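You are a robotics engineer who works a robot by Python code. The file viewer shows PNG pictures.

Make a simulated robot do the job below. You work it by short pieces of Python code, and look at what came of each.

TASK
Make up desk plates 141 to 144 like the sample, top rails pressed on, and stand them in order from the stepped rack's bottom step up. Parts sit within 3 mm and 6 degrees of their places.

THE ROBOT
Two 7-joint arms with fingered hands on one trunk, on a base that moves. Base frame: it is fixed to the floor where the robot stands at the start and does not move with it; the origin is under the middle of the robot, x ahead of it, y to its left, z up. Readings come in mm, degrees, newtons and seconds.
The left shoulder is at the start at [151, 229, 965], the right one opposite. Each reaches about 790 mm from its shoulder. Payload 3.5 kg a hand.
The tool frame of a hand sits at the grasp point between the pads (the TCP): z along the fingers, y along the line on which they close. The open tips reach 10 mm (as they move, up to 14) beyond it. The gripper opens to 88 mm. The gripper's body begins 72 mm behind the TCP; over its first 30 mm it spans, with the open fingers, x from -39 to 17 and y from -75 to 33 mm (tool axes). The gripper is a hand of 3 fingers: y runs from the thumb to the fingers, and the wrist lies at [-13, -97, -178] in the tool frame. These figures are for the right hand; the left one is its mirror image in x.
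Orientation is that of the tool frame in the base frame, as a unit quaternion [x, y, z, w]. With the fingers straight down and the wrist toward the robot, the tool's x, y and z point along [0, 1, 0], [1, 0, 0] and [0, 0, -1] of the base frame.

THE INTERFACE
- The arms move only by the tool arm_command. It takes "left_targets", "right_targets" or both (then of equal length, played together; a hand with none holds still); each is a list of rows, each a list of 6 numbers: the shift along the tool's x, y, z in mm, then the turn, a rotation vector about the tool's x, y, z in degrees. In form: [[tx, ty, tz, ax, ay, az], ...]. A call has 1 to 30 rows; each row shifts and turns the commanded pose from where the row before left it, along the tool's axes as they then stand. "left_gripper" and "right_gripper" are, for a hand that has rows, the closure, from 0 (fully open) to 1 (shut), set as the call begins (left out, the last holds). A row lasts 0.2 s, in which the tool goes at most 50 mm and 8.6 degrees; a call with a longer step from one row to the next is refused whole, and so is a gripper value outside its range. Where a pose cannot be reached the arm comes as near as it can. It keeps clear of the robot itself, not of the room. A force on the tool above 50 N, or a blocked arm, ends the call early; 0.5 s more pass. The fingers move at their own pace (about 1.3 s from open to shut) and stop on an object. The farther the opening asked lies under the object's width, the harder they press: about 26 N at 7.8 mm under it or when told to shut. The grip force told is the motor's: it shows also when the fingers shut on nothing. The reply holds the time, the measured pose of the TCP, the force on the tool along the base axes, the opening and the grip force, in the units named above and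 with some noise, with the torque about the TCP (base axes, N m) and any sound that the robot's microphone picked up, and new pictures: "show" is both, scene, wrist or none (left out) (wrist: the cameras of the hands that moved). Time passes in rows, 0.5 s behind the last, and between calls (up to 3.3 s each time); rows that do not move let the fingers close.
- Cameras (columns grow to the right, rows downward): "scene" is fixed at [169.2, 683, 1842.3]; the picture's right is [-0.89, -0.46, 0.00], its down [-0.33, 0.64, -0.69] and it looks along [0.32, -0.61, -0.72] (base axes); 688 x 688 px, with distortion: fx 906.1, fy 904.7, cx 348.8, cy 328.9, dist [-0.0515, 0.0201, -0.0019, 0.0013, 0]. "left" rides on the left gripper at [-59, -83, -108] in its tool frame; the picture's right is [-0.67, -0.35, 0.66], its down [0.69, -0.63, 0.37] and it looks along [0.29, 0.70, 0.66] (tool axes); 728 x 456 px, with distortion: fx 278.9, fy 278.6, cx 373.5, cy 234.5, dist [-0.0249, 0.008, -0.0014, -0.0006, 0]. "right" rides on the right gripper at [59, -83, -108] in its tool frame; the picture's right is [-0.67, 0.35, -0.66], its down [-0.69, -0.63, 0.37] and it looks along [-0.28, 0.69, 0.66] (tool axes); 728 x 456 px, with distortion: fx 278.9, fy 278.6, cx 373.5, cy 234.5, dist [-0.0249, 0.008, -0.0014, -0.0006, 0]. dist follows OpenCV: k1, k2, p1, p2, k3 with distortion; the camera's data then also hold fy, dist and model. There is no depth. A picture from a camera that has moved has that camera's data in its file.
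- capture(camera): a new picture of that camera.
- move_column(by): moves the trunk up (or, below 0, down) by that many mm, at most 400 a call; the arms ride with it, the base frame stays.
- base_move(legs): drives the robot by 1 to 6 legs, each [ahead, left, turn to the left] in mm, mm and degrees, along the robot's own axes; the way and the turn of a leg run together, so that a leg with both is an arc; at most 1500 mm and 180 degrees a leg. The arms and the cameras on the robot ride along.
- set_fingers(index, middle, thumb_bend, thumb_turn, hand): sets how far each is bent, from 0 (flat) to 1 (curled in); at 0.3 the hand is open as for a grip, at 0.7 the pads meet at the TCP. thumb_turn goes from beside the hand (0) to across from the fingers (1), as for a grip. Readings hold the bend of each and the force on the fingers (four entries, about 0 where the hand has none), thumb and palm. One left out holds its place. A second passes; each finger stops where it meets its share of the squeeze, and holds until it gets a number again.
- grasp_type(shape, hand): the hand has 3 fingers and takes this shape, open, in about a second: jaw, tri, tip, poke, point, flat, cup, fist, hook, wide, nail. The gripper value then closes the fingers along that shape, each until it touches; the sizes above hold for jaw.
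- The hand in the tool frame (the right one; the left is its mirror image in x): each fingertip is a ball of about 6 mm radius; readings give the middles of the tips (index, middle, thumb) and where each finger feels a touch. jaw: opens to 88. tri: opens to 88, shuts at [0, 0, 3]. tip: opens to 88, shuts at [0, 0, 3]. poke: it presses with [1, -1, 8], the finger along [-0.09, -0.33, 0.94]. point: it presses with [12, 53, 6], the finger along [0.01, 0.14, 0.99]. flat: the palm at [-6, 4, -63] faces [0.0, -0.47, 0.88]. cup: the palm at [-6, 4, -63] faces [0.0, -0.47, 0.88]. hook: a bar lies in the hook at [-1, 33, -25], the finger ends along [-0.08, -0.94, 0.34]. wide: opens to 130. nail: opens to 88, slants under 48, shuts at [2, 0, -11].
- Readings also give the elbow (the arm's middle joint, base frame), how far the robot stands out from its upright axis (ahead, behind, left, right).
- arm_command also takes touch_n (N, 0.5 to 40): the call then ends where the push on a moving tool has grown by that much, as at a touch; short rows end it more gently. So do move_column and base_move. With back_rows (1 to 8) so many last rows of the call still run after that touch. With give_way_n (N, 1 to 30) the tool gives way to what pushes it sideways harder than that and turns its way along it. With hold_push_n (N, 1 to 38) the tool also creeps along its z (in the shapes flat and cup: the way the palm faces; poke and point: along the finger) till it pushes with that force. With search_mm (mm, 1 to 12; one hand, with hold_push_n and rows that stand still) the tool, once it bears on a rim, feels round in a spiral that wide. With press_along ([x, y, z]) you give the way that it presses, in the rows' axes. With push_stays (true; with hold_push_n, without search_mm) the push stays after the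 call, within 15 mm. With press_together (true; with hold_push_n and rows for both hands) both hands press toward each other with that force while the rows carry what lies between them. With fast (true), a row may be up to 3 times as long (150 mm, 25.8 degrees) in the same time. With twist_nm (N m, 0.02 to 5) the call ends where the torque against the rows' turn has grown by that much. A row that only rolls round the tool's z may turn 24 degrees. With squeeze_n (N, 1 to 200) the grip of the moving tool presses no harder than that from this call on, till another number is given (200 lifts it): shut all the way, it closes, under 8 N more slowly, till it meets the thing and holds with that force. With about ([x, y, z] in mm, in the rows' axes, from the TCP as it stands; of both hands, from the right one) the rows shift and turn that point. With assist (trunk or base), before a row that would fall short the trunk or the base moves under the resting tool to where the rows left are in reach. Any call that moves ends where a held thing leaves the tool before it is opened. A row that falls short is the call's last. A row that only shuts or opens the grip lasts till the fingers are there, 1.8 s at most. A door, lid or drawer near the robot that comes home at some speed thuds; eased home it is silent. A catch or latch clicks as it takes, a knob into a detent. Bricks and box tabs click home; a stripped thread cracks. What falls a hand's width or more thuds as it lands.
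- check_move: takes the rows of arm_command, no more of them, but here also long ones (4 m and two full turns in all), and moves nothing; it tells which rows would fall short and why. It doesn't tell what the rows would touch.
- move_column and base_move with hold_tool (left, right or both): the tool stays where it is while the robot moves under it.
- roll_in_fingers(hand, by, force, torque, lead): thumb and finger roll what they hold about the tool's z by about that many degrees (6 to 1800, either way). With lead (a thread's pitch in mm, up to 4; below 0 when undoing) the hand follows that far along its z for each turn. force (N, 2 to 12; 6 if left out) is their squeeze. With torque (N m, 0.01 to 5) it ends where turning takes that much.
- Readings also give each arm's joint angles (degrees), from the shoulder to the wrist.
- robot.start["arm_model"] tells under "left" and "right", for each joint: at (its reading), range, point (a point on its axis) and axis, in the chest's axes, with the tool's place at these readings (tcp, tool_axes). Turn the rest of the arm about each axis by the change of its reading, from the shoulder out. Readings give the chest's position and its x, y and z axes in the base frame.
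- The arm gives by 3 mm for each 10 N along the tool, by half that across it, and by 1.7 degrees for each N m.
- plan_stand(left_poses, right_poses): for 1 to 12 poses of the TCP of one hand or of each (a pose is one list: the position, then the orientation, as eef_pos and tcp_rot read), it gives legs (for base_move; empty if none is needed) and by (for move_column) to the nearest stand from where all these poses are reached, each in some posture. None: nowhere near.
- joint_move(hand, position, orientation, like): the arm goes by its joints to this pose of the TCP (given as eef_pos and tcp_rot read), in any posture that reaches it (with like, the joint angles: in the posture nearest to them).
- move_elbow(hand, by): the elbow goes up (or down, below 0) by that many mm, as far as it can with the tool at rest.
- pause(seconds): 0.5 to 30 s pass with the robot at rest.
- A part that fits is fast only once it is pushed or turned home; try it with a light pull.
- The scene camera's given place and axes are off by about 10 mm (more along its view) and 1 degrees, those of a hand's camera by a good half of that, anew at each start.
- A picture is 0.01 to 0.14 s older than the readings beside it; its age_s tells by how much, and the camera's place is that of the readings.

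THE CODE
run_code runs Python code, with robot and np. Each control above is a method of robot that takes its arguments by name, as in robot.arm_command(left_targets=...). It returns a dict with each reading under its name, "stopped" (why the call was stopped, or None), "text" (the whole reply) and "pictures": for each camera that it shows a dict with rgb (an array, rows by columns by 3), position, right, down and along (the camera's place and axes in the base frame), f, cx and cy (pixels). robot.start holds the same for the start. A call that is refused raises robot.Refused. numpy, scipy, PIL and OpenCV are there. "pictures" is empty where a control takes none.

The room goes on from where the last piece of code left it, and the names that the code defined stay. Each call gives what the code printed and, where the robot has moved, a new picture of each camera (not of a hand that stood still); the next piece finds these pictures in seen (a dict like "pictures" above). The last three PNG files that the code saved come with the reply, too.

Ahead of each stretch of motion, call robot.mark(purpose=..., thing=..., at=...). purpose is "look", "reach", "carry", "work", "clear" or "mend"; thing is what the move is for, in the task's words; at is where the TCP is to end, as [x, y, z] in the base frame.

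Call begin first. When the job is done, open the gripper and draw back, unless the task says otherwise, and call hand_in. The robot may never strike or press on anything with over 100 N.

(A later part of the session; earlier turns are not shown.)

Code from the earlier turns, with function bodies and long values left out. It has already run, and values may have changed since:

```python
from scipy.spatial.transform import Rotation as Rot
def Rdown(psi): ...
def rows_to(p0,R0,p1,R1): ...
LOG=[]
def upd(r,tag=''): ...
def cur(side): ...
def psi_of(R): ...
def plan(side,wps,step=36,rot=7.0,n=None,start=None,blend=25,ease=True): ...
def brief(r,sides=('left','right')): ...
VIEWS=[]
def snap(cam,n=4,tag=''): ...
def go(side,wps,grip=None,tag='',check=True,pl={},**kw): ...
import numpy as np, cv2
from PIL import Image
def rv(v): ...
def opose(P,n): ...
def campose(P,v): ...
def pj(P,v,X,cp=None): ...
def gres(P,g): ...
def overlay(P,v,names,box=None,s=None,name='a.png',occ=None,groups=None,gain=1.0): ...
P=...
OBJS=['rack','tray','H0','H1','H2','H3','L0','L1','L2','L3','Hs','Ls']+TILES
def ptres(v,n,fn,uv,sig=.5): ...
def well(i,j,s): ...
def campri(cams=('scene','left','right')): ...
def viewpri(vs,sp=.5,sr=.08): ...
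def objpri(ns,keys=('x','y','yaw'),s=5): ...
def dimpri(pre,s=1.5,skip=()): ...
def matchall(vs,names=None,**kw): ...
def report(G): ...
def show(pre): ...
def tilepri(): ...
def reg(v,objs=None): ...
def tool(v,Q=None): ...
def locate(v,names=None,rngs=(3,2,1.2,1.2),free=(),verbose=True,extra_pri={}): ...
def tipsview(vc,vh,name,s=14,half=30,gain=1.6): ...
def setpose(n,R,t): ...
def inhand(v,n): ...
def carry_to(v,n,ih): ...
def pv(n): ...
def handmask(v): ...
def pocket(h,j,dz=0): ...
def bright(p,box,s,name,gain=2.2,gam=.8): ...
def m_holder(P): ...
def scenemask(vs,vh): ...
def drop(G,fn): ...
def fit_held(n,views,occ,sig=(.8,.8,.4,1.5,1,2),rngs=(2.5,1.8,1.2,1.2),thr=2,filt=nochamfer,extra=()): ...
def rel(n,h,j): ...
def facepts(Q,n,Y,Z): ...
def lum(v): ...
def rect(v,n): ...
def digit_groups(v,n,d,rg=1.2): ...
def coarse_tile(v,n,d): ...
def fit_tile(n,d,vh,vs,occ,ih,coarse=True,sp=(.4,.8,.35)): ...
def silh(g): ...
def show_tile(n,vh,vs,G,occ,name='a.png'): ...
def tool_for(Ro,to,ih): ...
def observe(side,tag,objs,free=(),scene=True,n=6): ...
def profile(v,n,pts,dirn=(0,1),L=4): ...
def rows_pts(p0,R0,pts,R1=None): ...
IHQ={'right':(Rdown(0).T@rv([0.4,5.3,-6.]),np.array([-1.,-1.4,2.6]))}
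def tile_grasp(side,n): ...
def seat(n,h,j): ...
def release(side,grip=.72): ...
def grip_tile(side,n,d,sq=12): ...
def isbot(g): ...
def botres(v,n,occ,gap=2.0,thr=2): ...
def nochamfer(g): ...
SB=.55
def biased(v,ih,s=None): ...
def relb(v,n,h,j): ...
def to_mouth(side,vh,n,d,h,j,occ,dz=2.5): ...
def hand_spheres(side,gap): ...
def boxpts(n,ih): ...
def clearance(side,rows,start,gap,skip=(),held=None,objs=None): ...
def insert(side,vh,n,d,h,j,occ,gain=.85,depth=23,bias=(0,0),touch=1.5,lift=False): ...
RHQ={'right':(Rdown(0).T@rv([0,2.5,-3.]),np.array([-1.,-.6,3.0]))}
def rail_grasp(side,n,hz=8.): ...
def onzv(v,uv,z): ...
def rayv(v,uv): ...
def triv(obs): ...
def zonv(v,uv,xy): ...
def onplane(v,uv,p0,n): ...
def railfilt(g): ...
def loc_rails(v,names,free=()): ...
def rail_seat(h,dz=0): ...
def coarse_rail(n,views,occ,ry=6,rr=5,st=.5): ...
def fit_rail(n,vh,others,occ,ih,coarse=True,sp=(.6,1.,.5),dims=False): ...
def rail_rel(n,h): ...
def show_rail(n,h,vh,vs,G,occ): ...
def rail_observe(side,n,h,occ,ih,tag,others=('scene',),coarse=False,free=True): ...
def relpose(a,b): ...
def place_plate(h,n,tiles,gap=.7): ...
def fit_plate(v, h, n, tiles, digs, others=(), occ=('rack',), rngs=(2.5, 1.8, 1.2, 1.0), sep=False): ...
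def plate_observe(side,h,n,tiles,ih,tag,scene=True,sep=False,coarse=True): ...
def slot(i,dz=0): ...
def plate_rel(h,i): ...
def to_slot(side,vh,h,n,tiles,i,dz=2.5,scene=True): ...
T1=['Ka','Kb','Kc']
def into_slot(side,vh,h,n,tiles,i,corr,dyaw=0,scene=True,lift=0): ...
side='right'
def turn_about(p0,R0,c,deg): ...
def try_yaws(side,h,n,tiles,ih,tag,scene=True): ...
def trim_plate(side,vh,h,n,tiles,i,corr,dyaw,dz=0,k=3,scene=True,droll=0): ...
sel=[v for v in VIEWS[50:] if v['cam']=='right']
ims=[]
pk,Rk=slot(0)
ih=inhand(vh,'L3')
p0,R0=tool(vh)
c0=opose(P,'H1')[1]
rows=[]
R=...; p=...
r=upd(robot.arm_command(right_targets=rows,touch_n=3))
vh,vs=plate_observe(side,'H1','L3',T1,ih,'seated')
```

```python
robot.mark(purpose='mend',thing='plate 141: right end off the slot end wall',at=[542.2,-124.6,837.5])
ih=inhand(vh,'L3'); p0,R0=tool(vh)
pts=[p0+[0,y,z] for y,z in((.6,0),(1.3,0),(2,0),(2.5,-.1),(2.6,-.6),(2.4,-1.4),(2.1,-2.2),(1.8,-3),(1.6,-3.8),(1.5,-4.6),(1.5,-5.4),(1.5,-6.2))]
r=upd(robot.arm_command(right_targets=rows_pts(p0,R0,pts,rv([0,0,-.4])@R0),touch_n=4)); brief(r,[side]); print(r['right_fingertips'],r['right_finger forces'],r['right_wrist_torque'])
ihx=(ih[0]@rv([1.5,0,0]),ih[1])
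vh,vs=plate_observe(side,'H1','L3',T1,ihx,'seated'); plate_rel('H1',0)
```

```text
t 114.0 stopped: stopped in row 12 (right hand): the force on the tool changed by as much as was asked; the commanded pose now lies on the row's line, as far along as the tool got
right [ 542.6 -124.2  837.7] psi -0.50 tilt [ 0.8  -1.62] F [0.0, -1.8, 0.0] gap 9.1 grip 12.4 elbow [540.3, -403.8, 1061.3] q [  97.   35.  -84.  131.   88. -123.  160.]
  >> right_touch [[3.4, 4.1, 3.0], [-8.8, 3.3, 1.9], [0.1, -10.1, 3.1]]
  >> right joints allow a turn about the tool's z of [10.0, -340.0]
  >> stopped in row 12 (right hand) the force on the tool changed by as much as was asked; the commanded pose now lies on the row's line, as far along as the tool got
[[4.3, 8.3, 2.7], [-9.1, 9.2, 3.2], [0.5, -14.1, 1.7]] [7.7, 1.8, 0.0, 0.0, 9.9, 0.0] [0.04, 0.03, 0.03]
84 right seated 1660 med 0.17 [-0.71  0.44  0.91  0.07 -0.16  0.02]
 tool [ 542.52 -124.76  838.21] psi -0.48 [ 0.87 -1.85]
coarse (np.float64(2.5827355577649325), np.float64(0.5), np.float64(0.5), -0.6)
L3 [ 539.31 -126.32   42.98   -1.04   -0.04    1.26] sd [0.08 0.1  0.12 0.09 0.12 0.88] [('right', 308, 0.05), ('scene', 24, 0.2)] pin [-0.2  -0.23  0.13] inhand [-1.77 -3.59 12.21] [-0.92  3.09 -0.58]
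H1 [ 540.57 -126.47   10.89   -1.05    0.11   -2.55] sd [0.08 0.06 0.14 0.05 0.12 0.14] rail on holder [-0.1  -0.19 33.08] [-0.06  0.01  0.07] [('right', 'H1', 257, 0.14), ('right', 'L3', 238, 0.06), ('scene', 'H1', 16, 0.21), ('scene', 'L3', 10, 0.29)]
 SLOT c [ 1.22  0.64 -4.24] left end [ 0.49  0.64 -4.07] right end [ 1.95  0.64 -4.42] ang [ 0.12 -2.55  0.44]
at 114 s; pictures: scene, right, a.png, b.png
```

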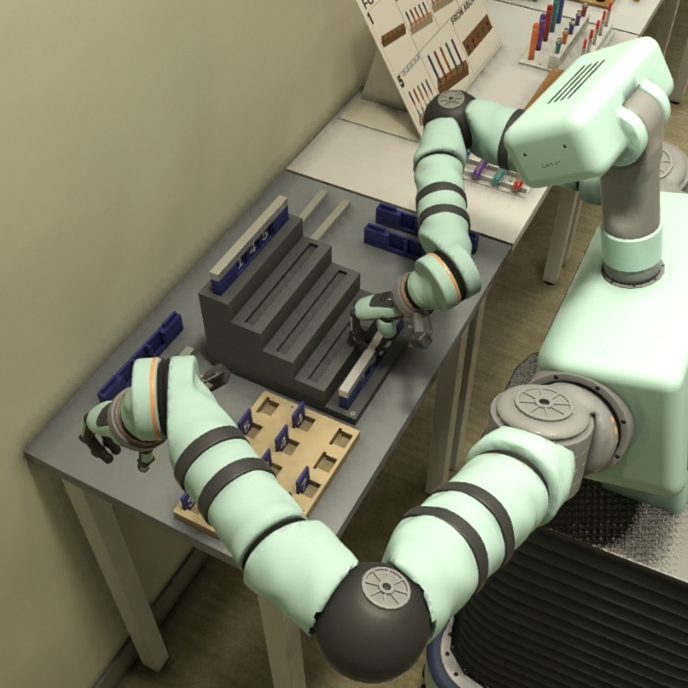

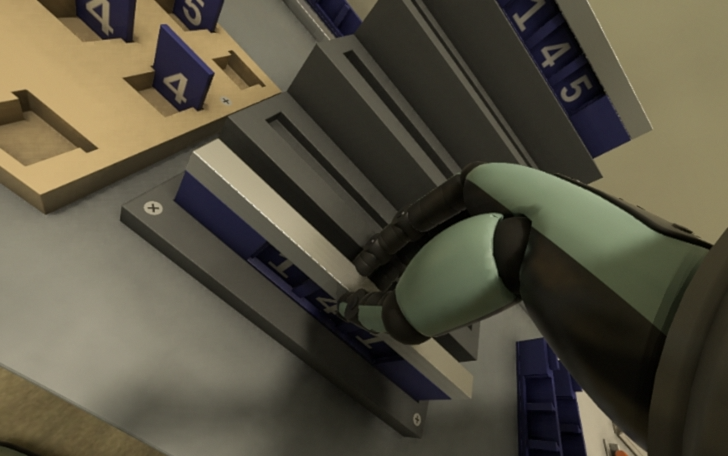

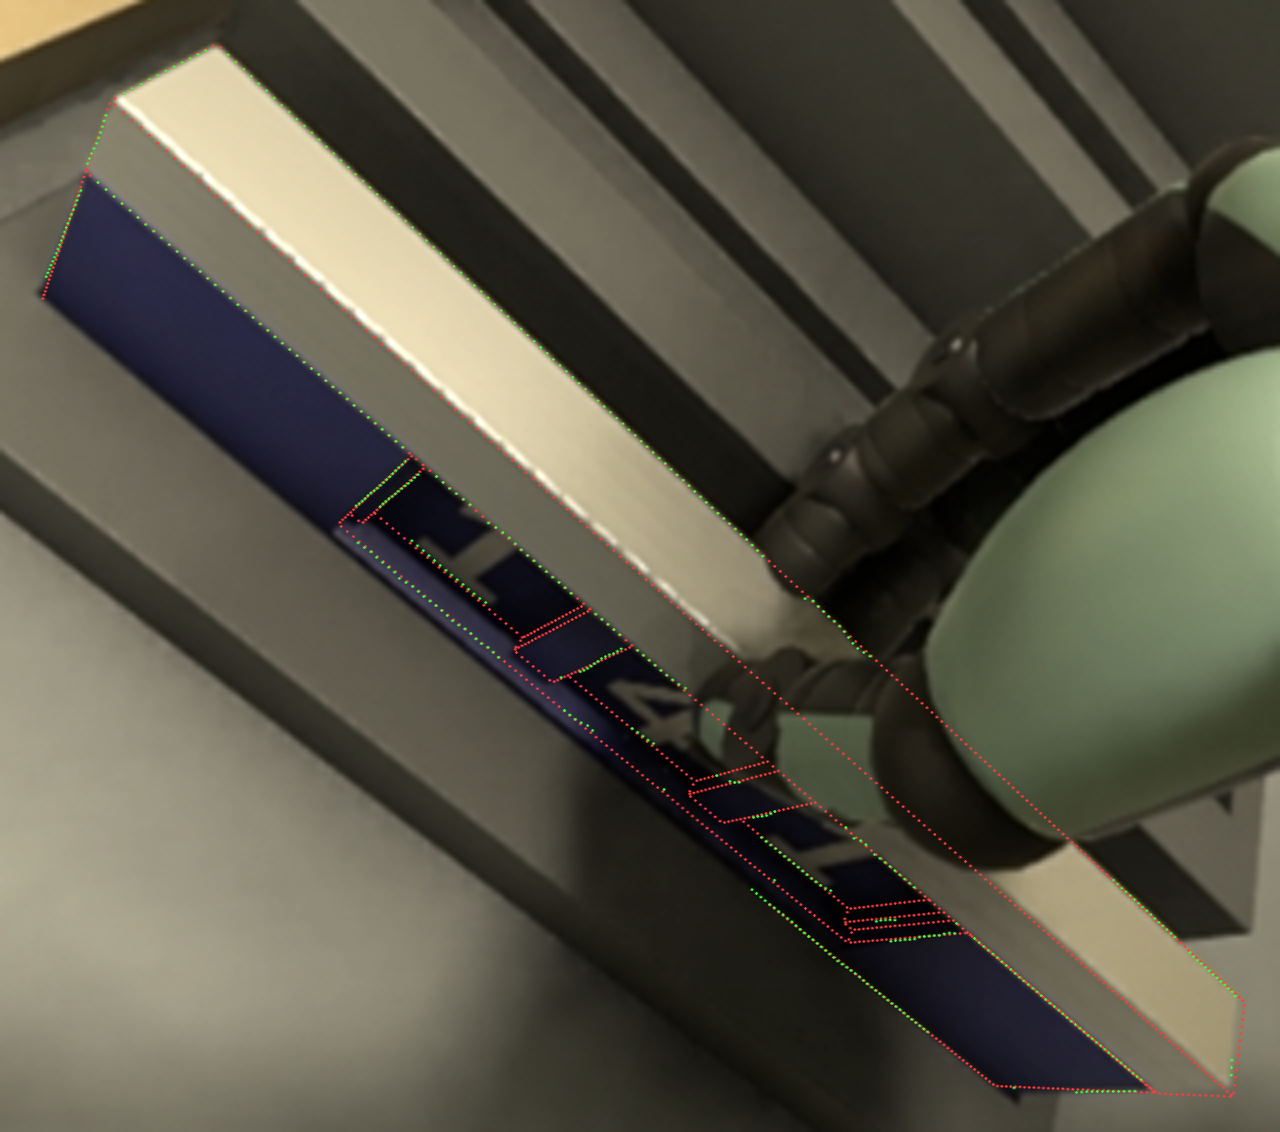

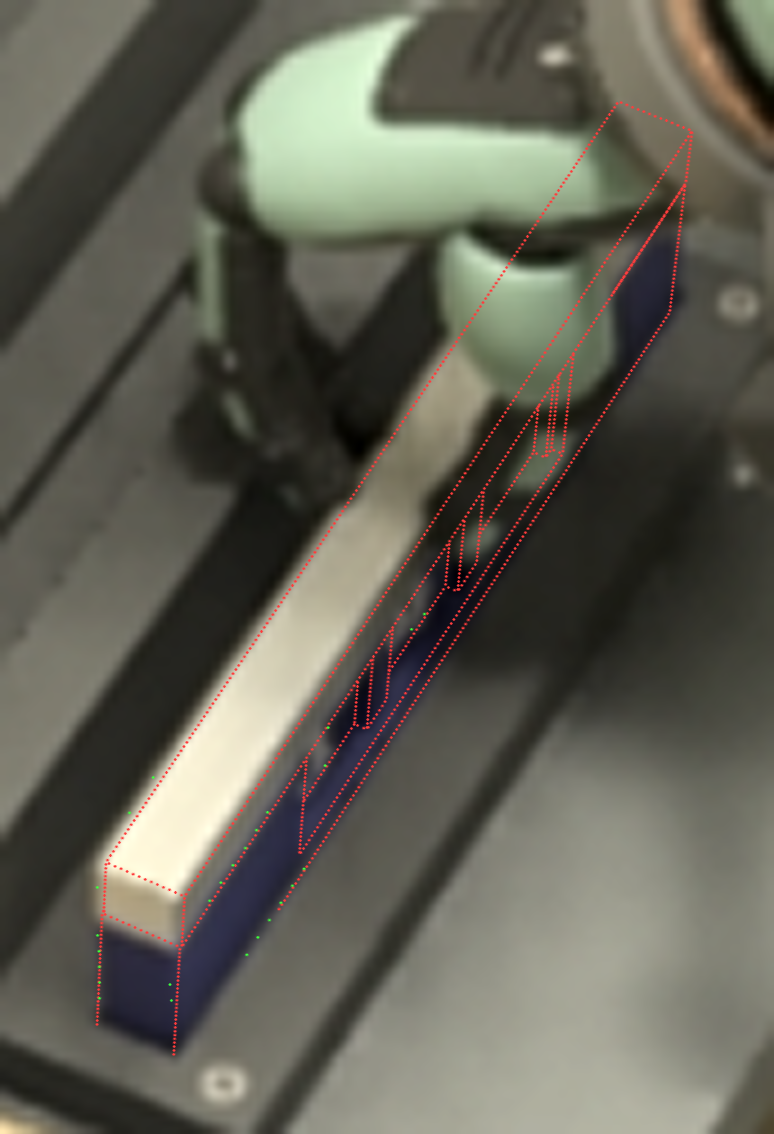

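```python
R,t=opose(P,'L3'); print(t)
setpose('L3',rv([0,0,-1.04]),np.array([539.45,-126.3,782.9+42.98])); place_plate('H1','L3',T1)
def nobottom(g): return railfilt(g)&~((g['n']==g.get('n'))&(g['fr'][:,2]<.01)&(g['ax']==1)) if g['n'][0]=='H' else railfilt(g)
G=fit_plate(vh,'H1','L3',T1,None,[vs],rngs=(1.2,1.,1.)); plate_rel('H1',0)
show_rail('L3','H1',vh,vs,G,['H1','L3','rack']+list(T1))
```

```text
[ 538.99 -126.7   826.82]
H1 [ 539.47 -126.46    9.33   -1.12   -0.01    0.06] sd [0.11 0.05 0.14 0.04 0.11 0.27] rail on holder [-0.08  0.12 33.67] [-0.02  0.02  0.06] [('right', 'H1', 273, 0.08), ('right', 'L3', 209, 0.08), ('scene', 'H1', 15, 0.13), ('scene', 'L3', 11, 0.11)]
 SLOT c [ 0.11  0.62 -5.81] left end [-0.5   0.62 -5.83] right end [ 0.72  0.62 -5.79] ang [-0.01  0.06  0.37]
at 114 s; pictures: a.png, b.png
```

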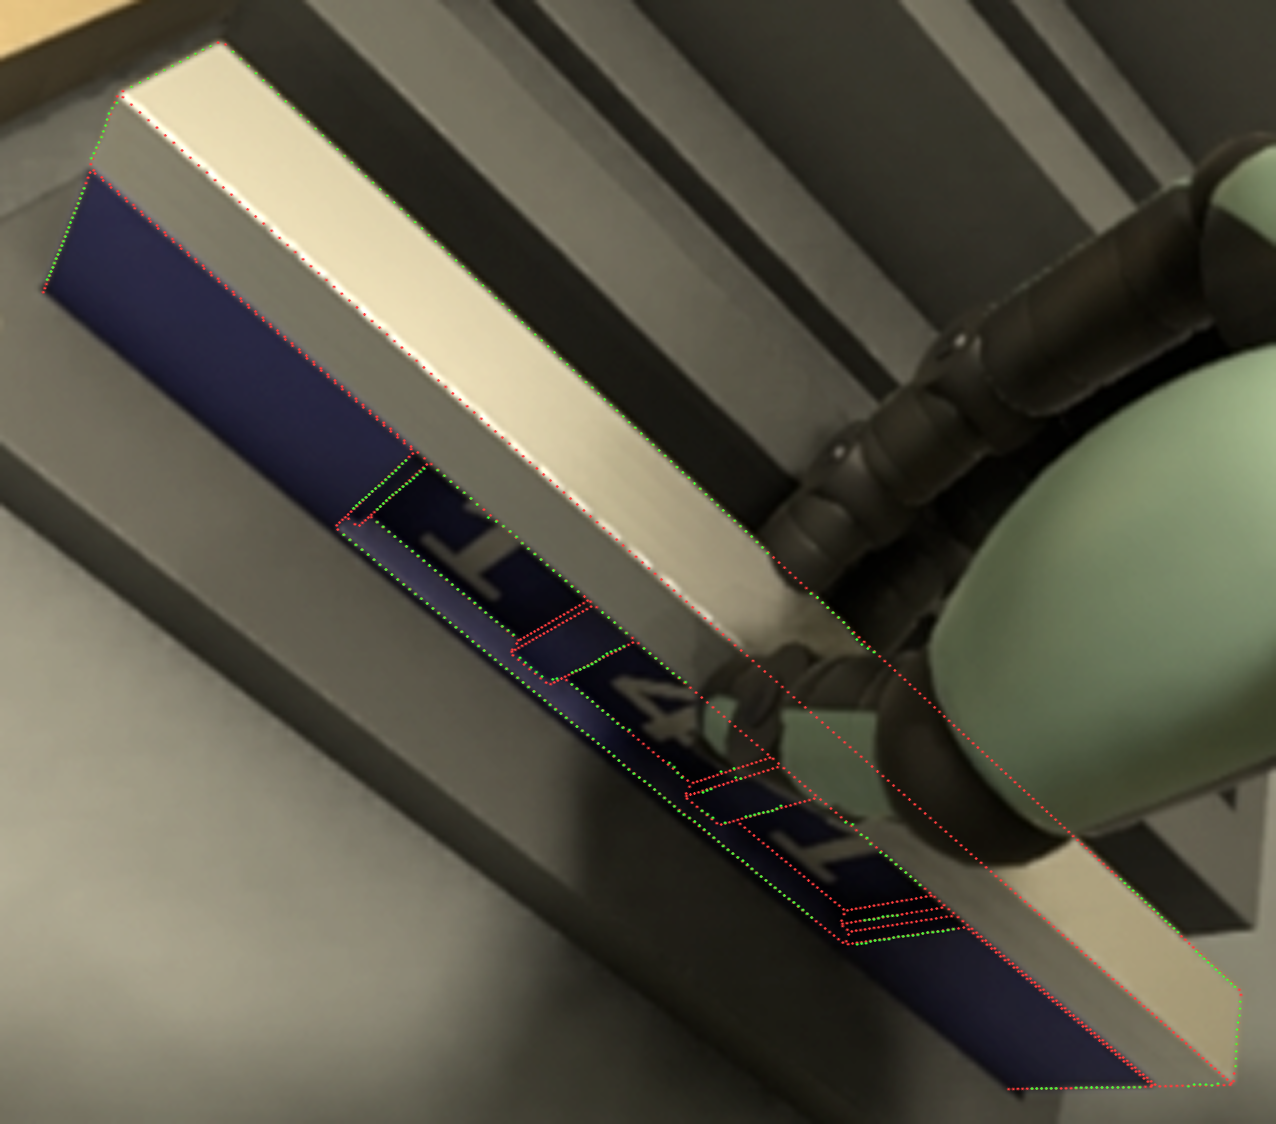

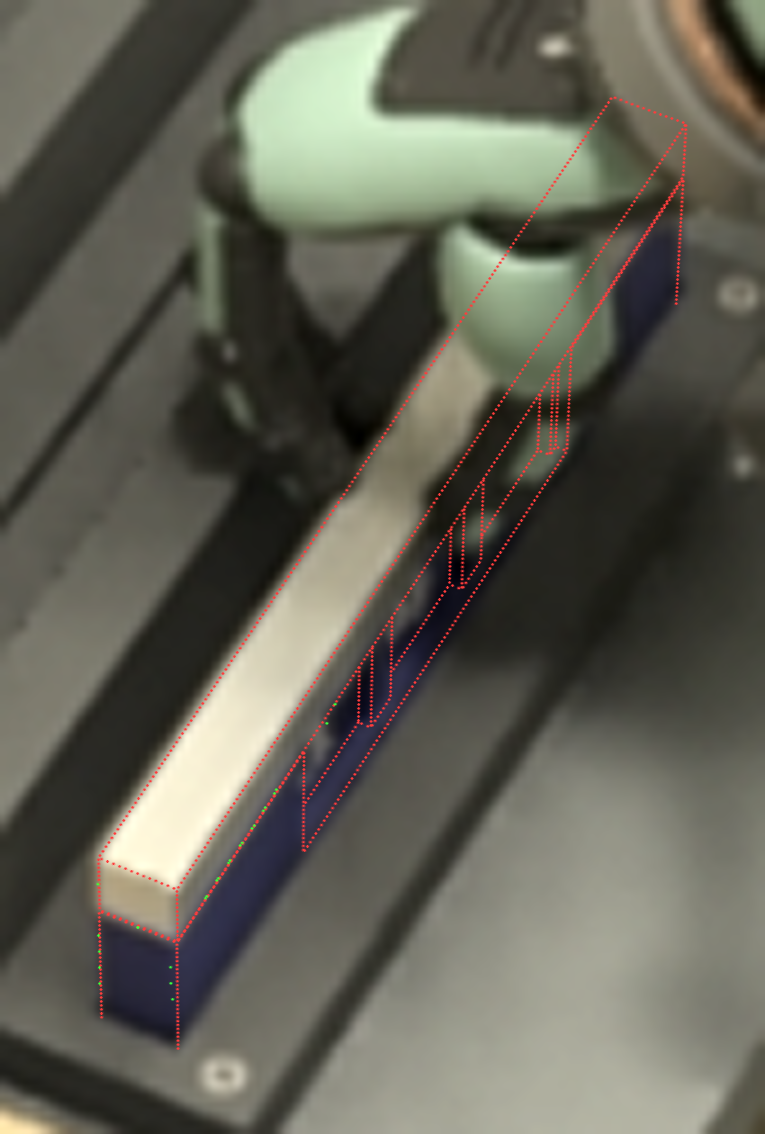

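```python
for n in ['H1','L3']+list(T1):
    if n not in OBJS: OBJS.append(n)
p0,R0=tool(vh)
wps=[(p0+[-2,-.5,5],R0,2),(p0+[-4,-2,70],R0,35),([555,-300,990],10,80),([560,-500,1000],10)]
rows=[[0.]*6]+plan('right',wps,start=(p0,R0))
clearance('right',rows[2:],(p0+[-2,-.5,12],R0),20)
c=robot.check_move(right_targets=rows)['text']; print(c[:200], len(rows), np.round(rows[:4],1))
```

```text
clear [(13.5, 'L3', 'hand', 0, 10)]
every row is in reach
right fingertips at the last pose, as now bent (base frame): [[566.0, -495.0, 997.0], [569.0, -507.0, 997.0], [545.0, -502.0, 998.0]] 16 [[  0.    0.    0.    0.    0.    0. ]
 [ -0.5  -1.8 -14.8   0.    0.    0. ]
 [ -0.3   0.1 -26.9   0.    0.    0. ]
 [-12.8   1.5 -30.3   0.1  -0.   -0.5]]
at 114 s; pictures: scene
```

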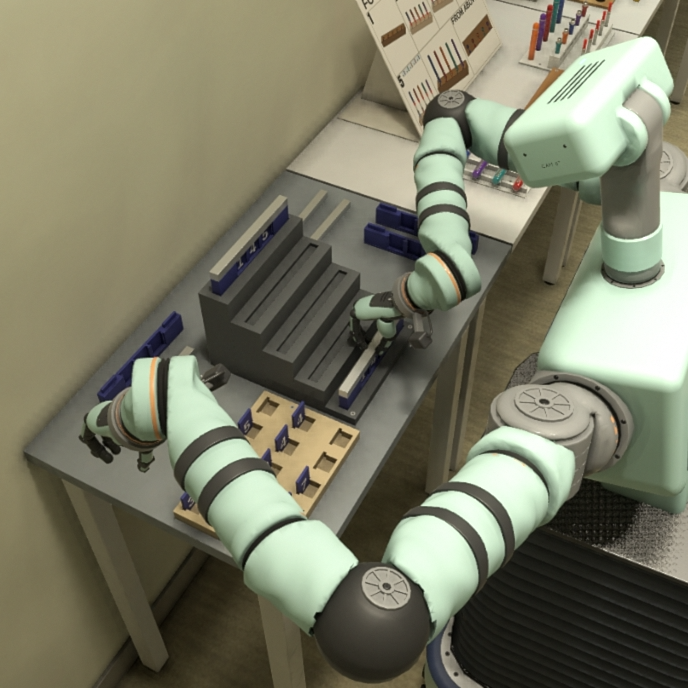

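```python
robot.mark(purpose='clear',thing='plate 141',at=[560,-500,1000])
r=release('right',.76); print(r['right_fingertips'],r['right_finger forces'])
assert max(r['right_finger forces'])<2
p0,R0=cur('right')
rows=rows_pts(p0,R0,[p0+[-1.5,0,4]])+plan('right',[(p0+[-3,-2,70],R0,35),([555,-300,990],10,80),([560,-500,1000],10)],start=(p0+[-1.5,0,4],R0))
r=upd(robot.arm_command(right_targets=rows)); brief(r)
vl=snap('left',6,'park'); reg(vl,OBJS); locate(vl)
vs=snap('scene',6,'141 done'); reg(vs,OBJS)
u=pj(P,vs,opose(P,'H1')[1][None]+[0,0,20])[0].astype(int)
overlay(P,vs,['H1','L3','rack'],occ=OBJS,box=(u[0]-70,u[1]-70,u[0]+70,u[1]+70),s=7,gain=1.3,name='b.png')
overlay(P,vl,OBJS,occ=OBJS,box=(0,0,728,456),s=2,gain=1.5)
```

```text
t 115.2 stopped: None
right [ 541.1 -122.1  835.8] psi -0.50 tilt [ 0.8  -1.79] F [-0.9, 0.0, 0.4] gap 21.0 grip 0.1 elbow [539.8, -403.8, 1060.1] q [  97.   35.  -84.  131.   88. -124.  160.]
  >> left_mean force [0.14, 0.13, -0.26]
  >> right_mean force [-0.04, -0.46, 0.45]
  >> right joints allow a turn about the tool's z of [10.0, -340.0]
[[4.6, 15.6, 2.7], [-10.0, 16.0, 2.9], [0.3, -18.1, 3.1]] [0.0, 0.1, 0.0, 0.0, 0.1, 0.0]
t 118.9 stopped: None
left [657.  272.4 991. ] psi 0.08 tilt [-0.    0.16] F [0.2, 0.1, -0.2] gap 28.8 grip 0.0 elbow [290.5, 397.3, 1165.6] q [ 99. 107. -77. 113. 106. -68.  53.]
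right [ 558.7 -503.  1003.4] psi 9.82 tilt [-0.16 -0.01] F [0.6, 0.6, 0.3] gap 20.9 grip 0.0 elbow [189.6, -615.1, 1227.1] q [ 65. 131. -48. 128. 123. -50.  30.]
  >> right joints allow a turn about the tool's z of [110.0, -60.0]
86 left park 643 med 0.17 [ 0.66 -0.72  0.68 -0.06  0.02 -0.01]
 tool [657.93 271.1  991.86] psi 0.03 [-0.09  0.11]
at 119 s; pictures: scene, right, b.png, a.png
```

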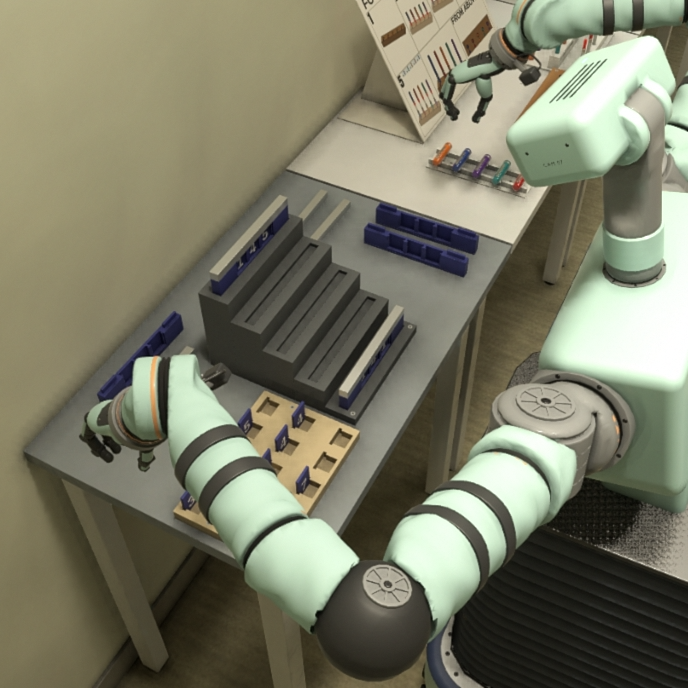

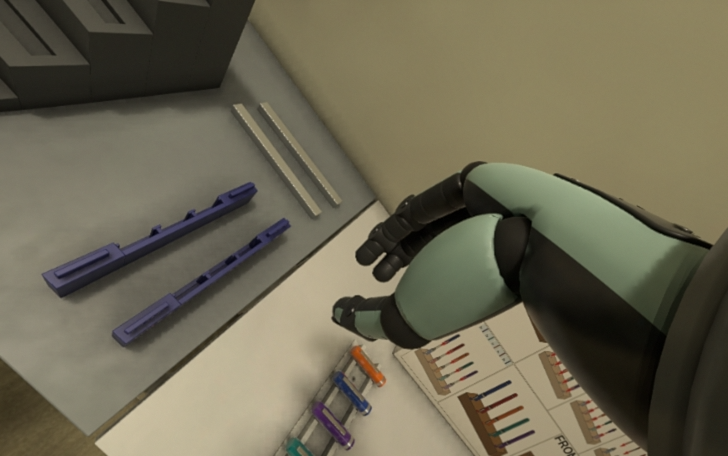

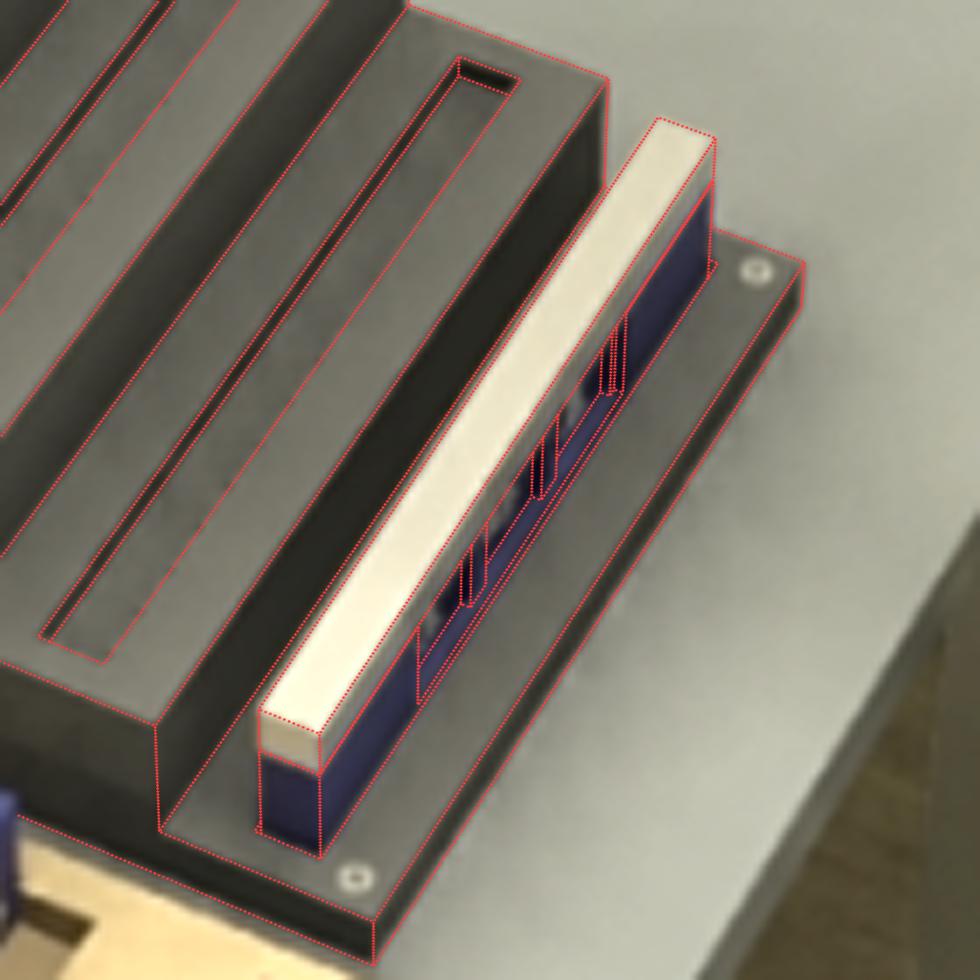

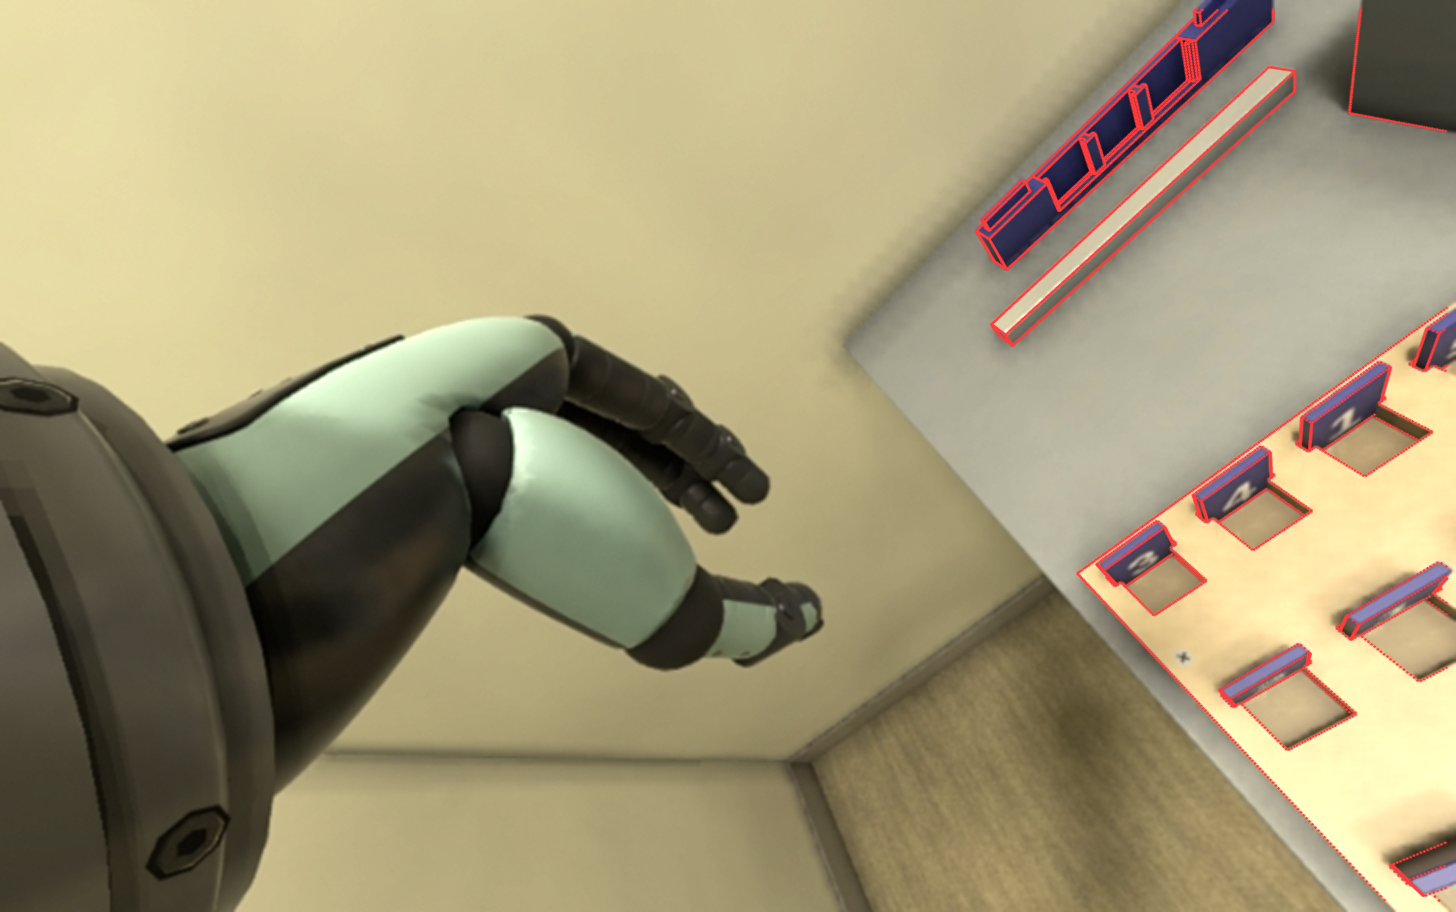

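```python
IHQ['left']=(Rdown(0).T@rv([-.4,5.3,6]),np.array([1,-1.4,2.6])); RHQ['left']=(Rdown(0).T@rv([0,2.5,3]),np.array([1,-.6,3.]))
print({k:round(float(v),2) for k,v in P.items() if k.startswith(('r.','H0.','L0.','Hs.','Ls.','tray.'))}, SB)
def tile_tool(side,h,j,dz):
    pk,Rh=pocket(h,j,dz); Rt=Rh@IHQ[side][0].T; return pk+Rh@[0,0,P['k.h']-6]-Rt@IHQ[side][1],Rt
for s in('left','right'):
    for j in(1,0,-1):
        p,R=tile_tool(s,'H0',j,-23); print(s,j,p,psi_of(R),end=' '); clearance(s,[[0]*6],(p,R),4,skip=['H0'])
    pk,Rh=rail_seat('H0'); Rt=Rh@RHQ[s][0].T; p=pk+[0,0,8]-Rt@RHQ[s][1]; print('rail on',p,end=' '); clearance(s,[[0]*6],(p,Rt),14,skip=['H0'])
    p,R=rail_grasp(s,'L0'); print('rail pick',p,end=' '); clearance(s,[[0]*6],(p,R),26,skip=['L0'])
```

```text
{'r.dx': 49.96, 'r.dz': 35.01, 'r.w': 207.72, 'r.h': 15.14, 'r.dlast': 49.48, 'r.sx': 24.8, 'r.sw': 15.53, 'r.sl': 189.25, 'r.sd': 6.32, 'tray.x': 528.61, 'tray.y': 17.31, 'tray.z': 0.0, 'tray.yaw': -1.55, 'tray.rx': 0.0, 'tray.ry': 0.0, 'H0.x': 856.23, 'H0.y': 20.64, 'H0.z': 0.0, 'H0.yaw': -2.56, 'H0.rx': 0.0, 'H0.ry': 0.0, 'L0.x': 808.45, 'L0.y': 57.91, 'L0.z': 0.0, 'L0.yaw': -1.53, 'L0.rx': 0.0, 'L0.ry': 0.0, 'Hs.x': 740.02, 'Hs.y': -131.97, 'Hs.z': 146.87, 'Hs.yaw': -1.93, 'Hs.rx': 0.0, 'Hs.ry': 0.0, 'Ls.x': 740.18, 'Ls.y': -132.12, 'Ls.z': 182.68, 'Ls.yaw': -1.49, 'Ls.rx': 0.0, 'Ls.ry': 0.0} 0.55
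left 1 [858.72  53.38 828.64] -8.599682640248277 clear [(12.5, 'rack', 'hand', 0, 33)]
left 0 [857.2   19.45 828.64] -8.599682640248277 clear [(-21.5, 'rack', 'hand', 0, 33), (-9.9, 'Hs', 'hand', 0, 33), (-1.4, 'Ls', 'hand', 0, 34)]
left -1 [855.68 -14.49 828.64] -8.599682640248277 clear [(-26.0, 'Hs', 'hand', 0, 34), (-24.0, 'rack', 'hand', 0, 33), (-9.1, 'Ls', 'hand', 0, 34)]
rail on [856.6   19.59 826.94] clear [(-24.0, 'rack', 'hand', 0, 33), (-12.9, 'Hs', 'hand', 0, 34), (-7.5, 'Ls', 'hand', 0, 34)]
rail pick [808.84  56.87 793.9 ] clear [(8.7, 'H0', 'hand', 0, 7), (8.7, 'rack', 'hand', 0, 33)]
right 1 [858.82  55.68 828.64] 3.4713813563810874 clear []
right 0 [857.31  21.74 828.64] 3.4713813563810874 clear [(-8.6, 'Ls', 'hand', 0, 35), (-1.5, 'Hs', 'hand', 0, 35), (-0.5, 'rack', 'hand', 0, 36)]
right -1 [855.79 -12.2  828.64] 3.4713813563810874 clear [(-34.7, 'Ls', 'hand', 0, 35), (-26.1, 'Hs', 'hand', 0, 35), (-17.5, 'rack', 'hand', 0, 36)]
rail on [856.69  21.64 826.94] clear [(-3.4, 'Ls', 'hand', 0, 35), (4.1, 'Hs', 'hand', 0, 35), (4.2, 'rack', 'hand', 0, 36)]
rail pick [808.89  58.92 793.9 ] clear [(9.1, 'H0', 'hand', 0, 2)]
at 119 s; pictures: none, as the robot has not moved
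```

```python
side='left'
def backp(v,uv,z):
    R,t=campose(P,v); 
    from scipy.optimize import least_squares
    f=lambda xy: pj(P,v,np.array([[xy[0],xy[1],z]]))[0]-np.array(uv)
    return least_squares(f,[800,100]).x
print('table corner',backp(vl,(845/2,345/2),782.9),backp(vl,(1310/2,890/2),782.9),backp(vs,(25,455),782.9))
def holder_grasp(side,h,y,z=24):
    R,t=opose(P,h); Rt=R@RHQ[side][0].T; return t+R@[0,y,z]-Rt@RHQ[side][1],Rt
pg,Rg=holder_grasp('left','H0',70); print(pg,psi_of(Rg))
p0,R0=tool(vl)
wps=[(pg+[-15,10,95],Rg,50),(pg+[0,0,22],Rg)]
rows=plan('left',wps,start=(p0,R0)); clearance('left',rows,(p0,R0),29)
Rh=opose(P,'H0')[0]
rows2=rows+rows_pts(pg+[0,0,22],Rg,[pg,pg+Rh@[0,40,0],pg+Rh@[0,80,0]]); clearance('left',rows2,(p0,R0),29)
print(robot.check_move(left_targets=rows2)['text'][:100])
k0=pv('H0').copy(); P['H0.x']+=1; P['H0.y']+=80
allw=[]
for j in(1,0,-1):
    p,R=tile_tool('left','H0',j,-23); print(j,p,end=' '); o=clearance('left',[[0]*6],(p,R),26,skip=['H0']); print(o[:3]); allw+=[(p+[0,0,40],R),(p,R)]
p,R=rail_grasp('left','L0'); o=clearance('left',[[0]*6],(p,R),26,skip=['L0']); allw+=[(p+[0,0,40],R),(p,R)]
P['H0.x'],P['H0.y']=k0[0],k0[1]
rr=[];p,R=p0,R0
for p1,R1 in allw: rr.append([float(a) for a in rows_to(p,R,p1,R1)]); p,R=p1,R1
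print(robot.check_move(left_targets=rr)['text'][:300])
```

```text
table corner [916.99 225.31] [537.11 241.66] [912.62 231.82]
[859.73  89.52 809.9 ] -5.566054905699167
clear [(12.6, 'H0', 'hand', 10, 10)]
clear [(7.5, 'H0', 'hand', 11, 10)]
every row is in reach
left fingertips at the last pose, as now bent (base frame): [[883.0, 165.0, 80
1 [859.72 133.38 828.64] clear []
[(30.2, 'L0', 'hand', 0, 10), (35.6, 'wall', '', 0, 0), (92.5, 'rack', 'hand', 0, 33)]
0 [858.2   99.45 828.64] clear []
[(29.8, 'L0', 'hand', 0, 10), (36.0, 'wall', '', 0, 0), (58.5, 'rack', 'hand', 0, 33)]
-1 [856.68  65.51 828.64] clear []
[(24.6, 'rack', 'hand', 0, 33), (29.4, 'L0', 'hand', 0, 10), (34.7, 'Hs', 'hand', 0, 33)]
clear [(5.0, 'H0', 'hand', 0, 2), (8.7, 'rack', 'hand', 0, 33)]
every row is in reach
left fingertips at the last pose, as now bent (base frame): [[828.0, 52.0, 791.0], [830.0, 66.0, 792.0], [788.0, 61.0, 791.0]]
at 119 s; pictures: scene
```

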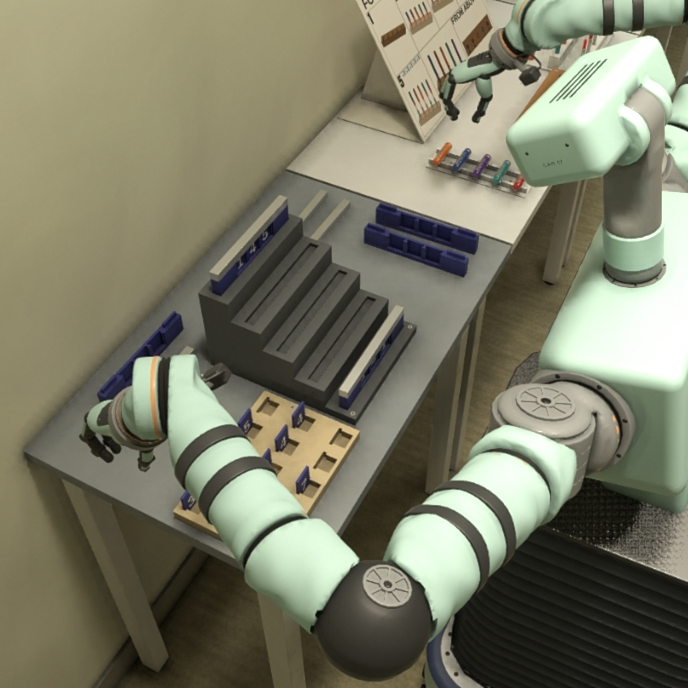

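```python
robot.mark(purpose='reach',thing='holder for plate 142',at=[float(x) for x in pg])
r=go('left',wps,pl=dict(start=(p0,R0)))
vh,vs=observe('left','pre H0',OBJS,free=['H0','L0']); print(pv('H0'),pv('L0'))
pg,Rg=holder_grasp('left','H0',70); print('err',tool(vh)[0]-pg)
overlay(P,vh,OBJS,occ=OBJS,box=(0,0,728,456),s=2,gain=1.5)
tipsview(vs,vh,'b.png',s=12,half=35)
```

```text
t 122.3 stopped: None
left [858.9  93.5 830.6] psi -5.52 tilt [-0.11 -2.27] F [-0.1, -0.3, 0.3] gap 28.8 grip 0.1 elbow [507.7, 257.0, 1061.4] q [ 91.  53. -81.  69.  82. -54.  57.]
  >> left joints allow a turn about the tool's z of [60.0, -80.0]
88 left pre H0 801 med 0.16 [0.01 0.   0.13 0.02 0.01 0.  ]
 tool [859.26  92.86 830.62] psi -5.48 [-0.11 -2.27]
[856.28  20.63   0.    -2.64   0.     0.  ] [809.08  57.69   0.    -1.62   0.     0.  ]
err [-0.61  3.35 20.72]
at 122 s; pictures: scene, left, a.png, b.png
```

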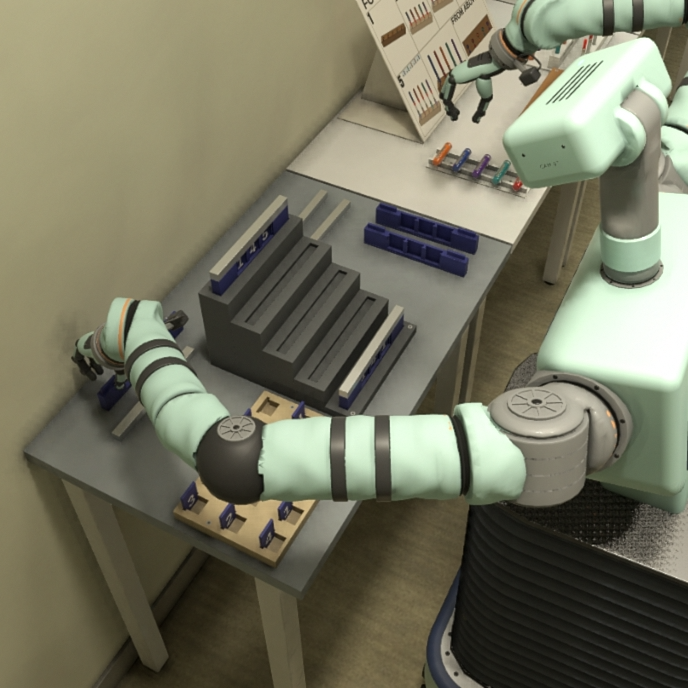

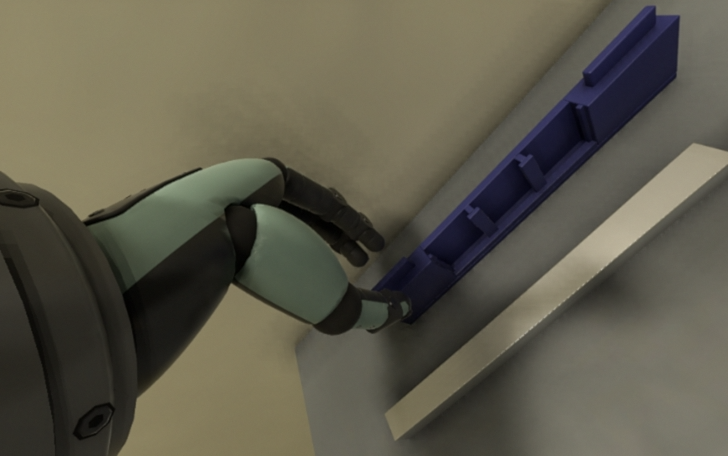

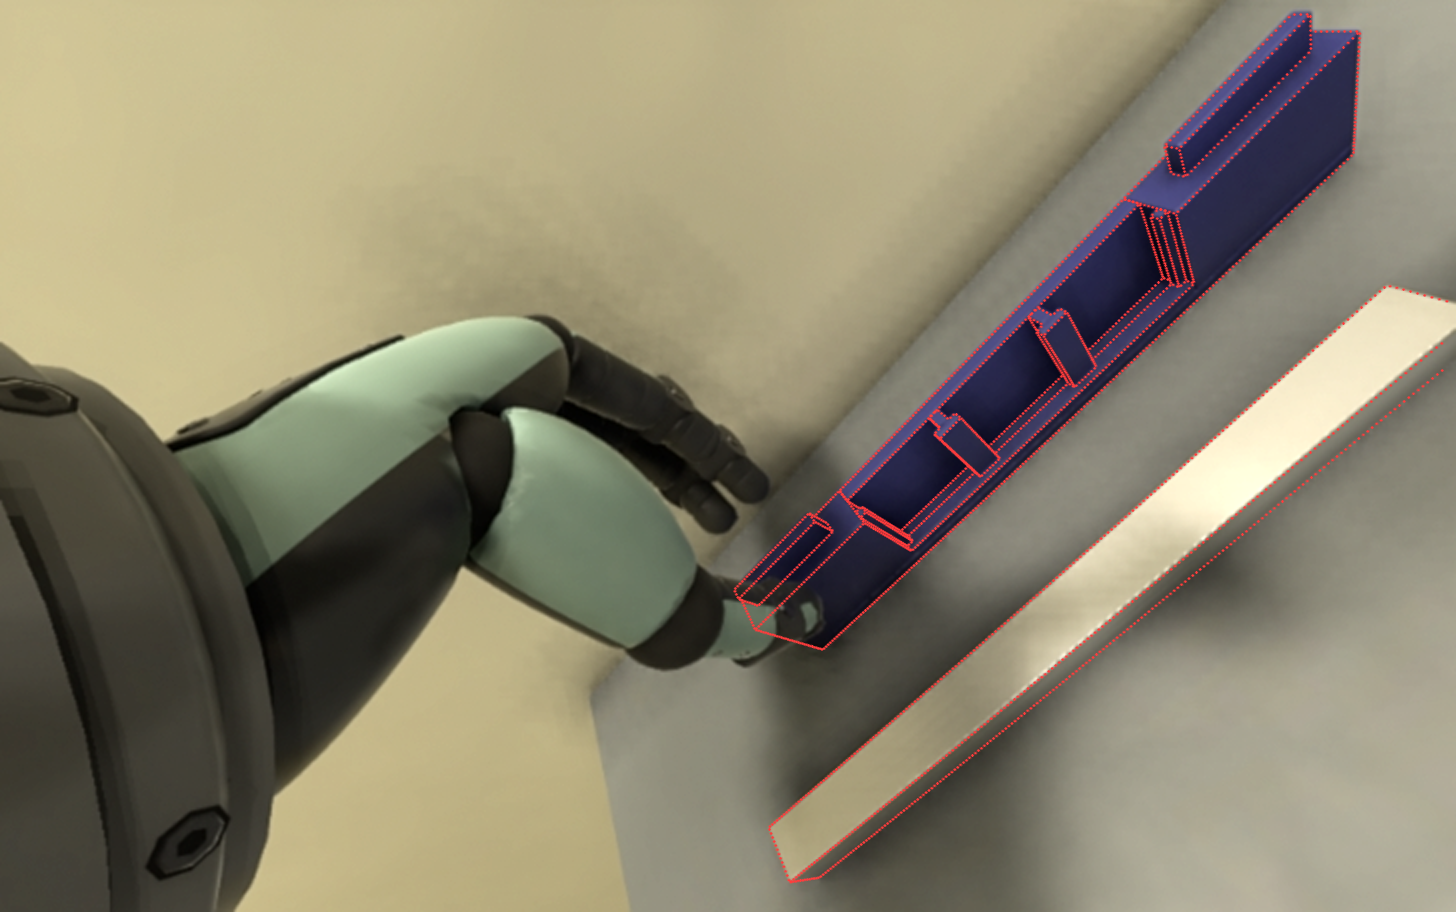

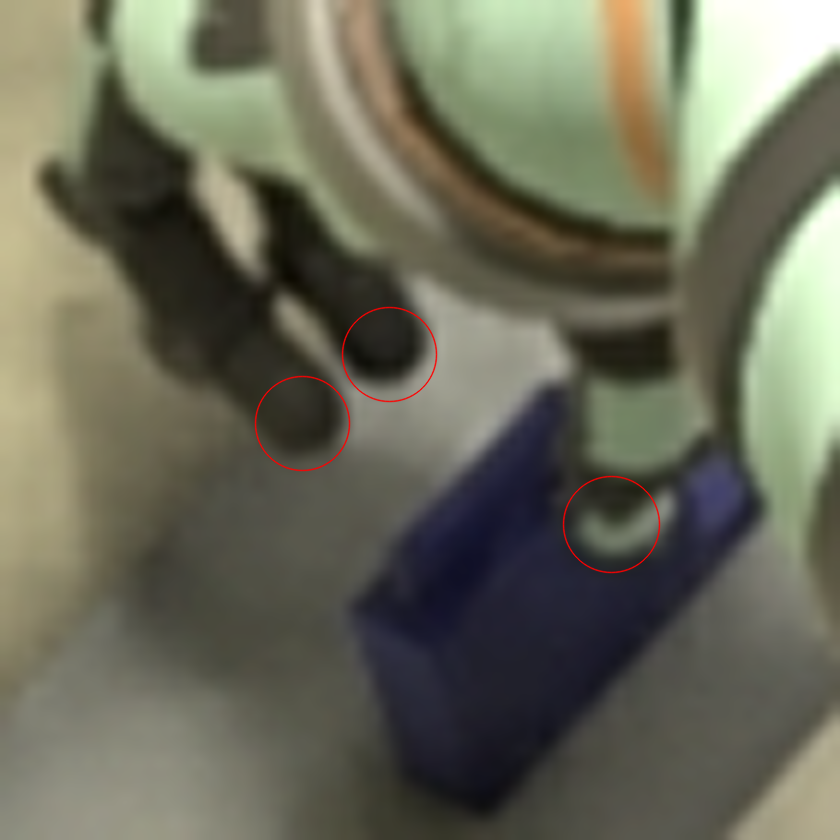

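```python
p0,R0=tool(vh)
r=go('left',[(pg+[0,2,0],Rg)],pl=dict(start=(p0,R0),n=3))
r=upd(robot.arm_command(left_targets=[[0]*6],left_gripper=1,squeeze_n=12)); brief(r,['left']); print(r['left_fingertips'],r['left_finger forces'])
v=snap('left',6,'grip H0'); reg(v,OBJS); locate(v,free=['H0']); print(pv('H0'),pv('L0')); IHh=inhand(v,'H0'); print(IHh[1],Rot.from_matrix(Rdown(0)@IHh[0]).as_rotvec(degrees=True))
overlay(P,v,OBJS,occ=OBJS,box=(300,0,728,456),s=2,gain=1.5)
```

```text
t 123.2 stopped: None
left [860.6  91.  811.1] psi -5.43 tilt [-0.38 -2.98] F [-0.1, -0.3, -0.1] gap 28.8 grip 0.0 elbow [508.1, 252.0, 1050.8] q [ 90.  52. -81.  68.  79. -51.  58.]
  >> left joints allow a turn about the tool's z of [50.0, -80.0]
t 124.5 stopped: None
left [860.8  90.8 811.9] psi -5.43 tilt [-0.3 -2.9] F [0.3, 1.0, 0.0] gap 10.5 grip 11.8 elbow [507.7, 250.5, 1052.5] q [ 90.  52. -81.  68.  79. -51.  58.]
  >> left_mean force [0.23, -0.14, 0.13]
  >> left_touch [[-5.2, 4.6, 3.6], [9.6, 4.1, 2.9], [0.1, -9.3, 3.0]]
  >> right_mean force [-0.02, -0.1, -0.13]
  >> left joints allow a turn about the tool's z of [50.0, -80.0]
[[-4.9, 9.1, 3.4], [8.7, 9.0, 2.7], [1.0, -15.4, 2.9]] [1.8, 0.8, 0.0, 0.0, 2.8, 0.0]
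90 left grip H0 987 med 0.21 [-0.24 -0.12  0.24  0.08 -0.08  0.  ]
 tool [860.59  90.45 811.74] psi -5.51 [-0.24 -3.01]
[856.04  20.65   0.    -2.37   0.     0.  ] [809.08  57.69   0.    -1.62   0.     0.  ]
[-69.94   0.65  28.88] [0.04 3.02 3.14]
at 124 s; pictures: scene, left, a.png
```

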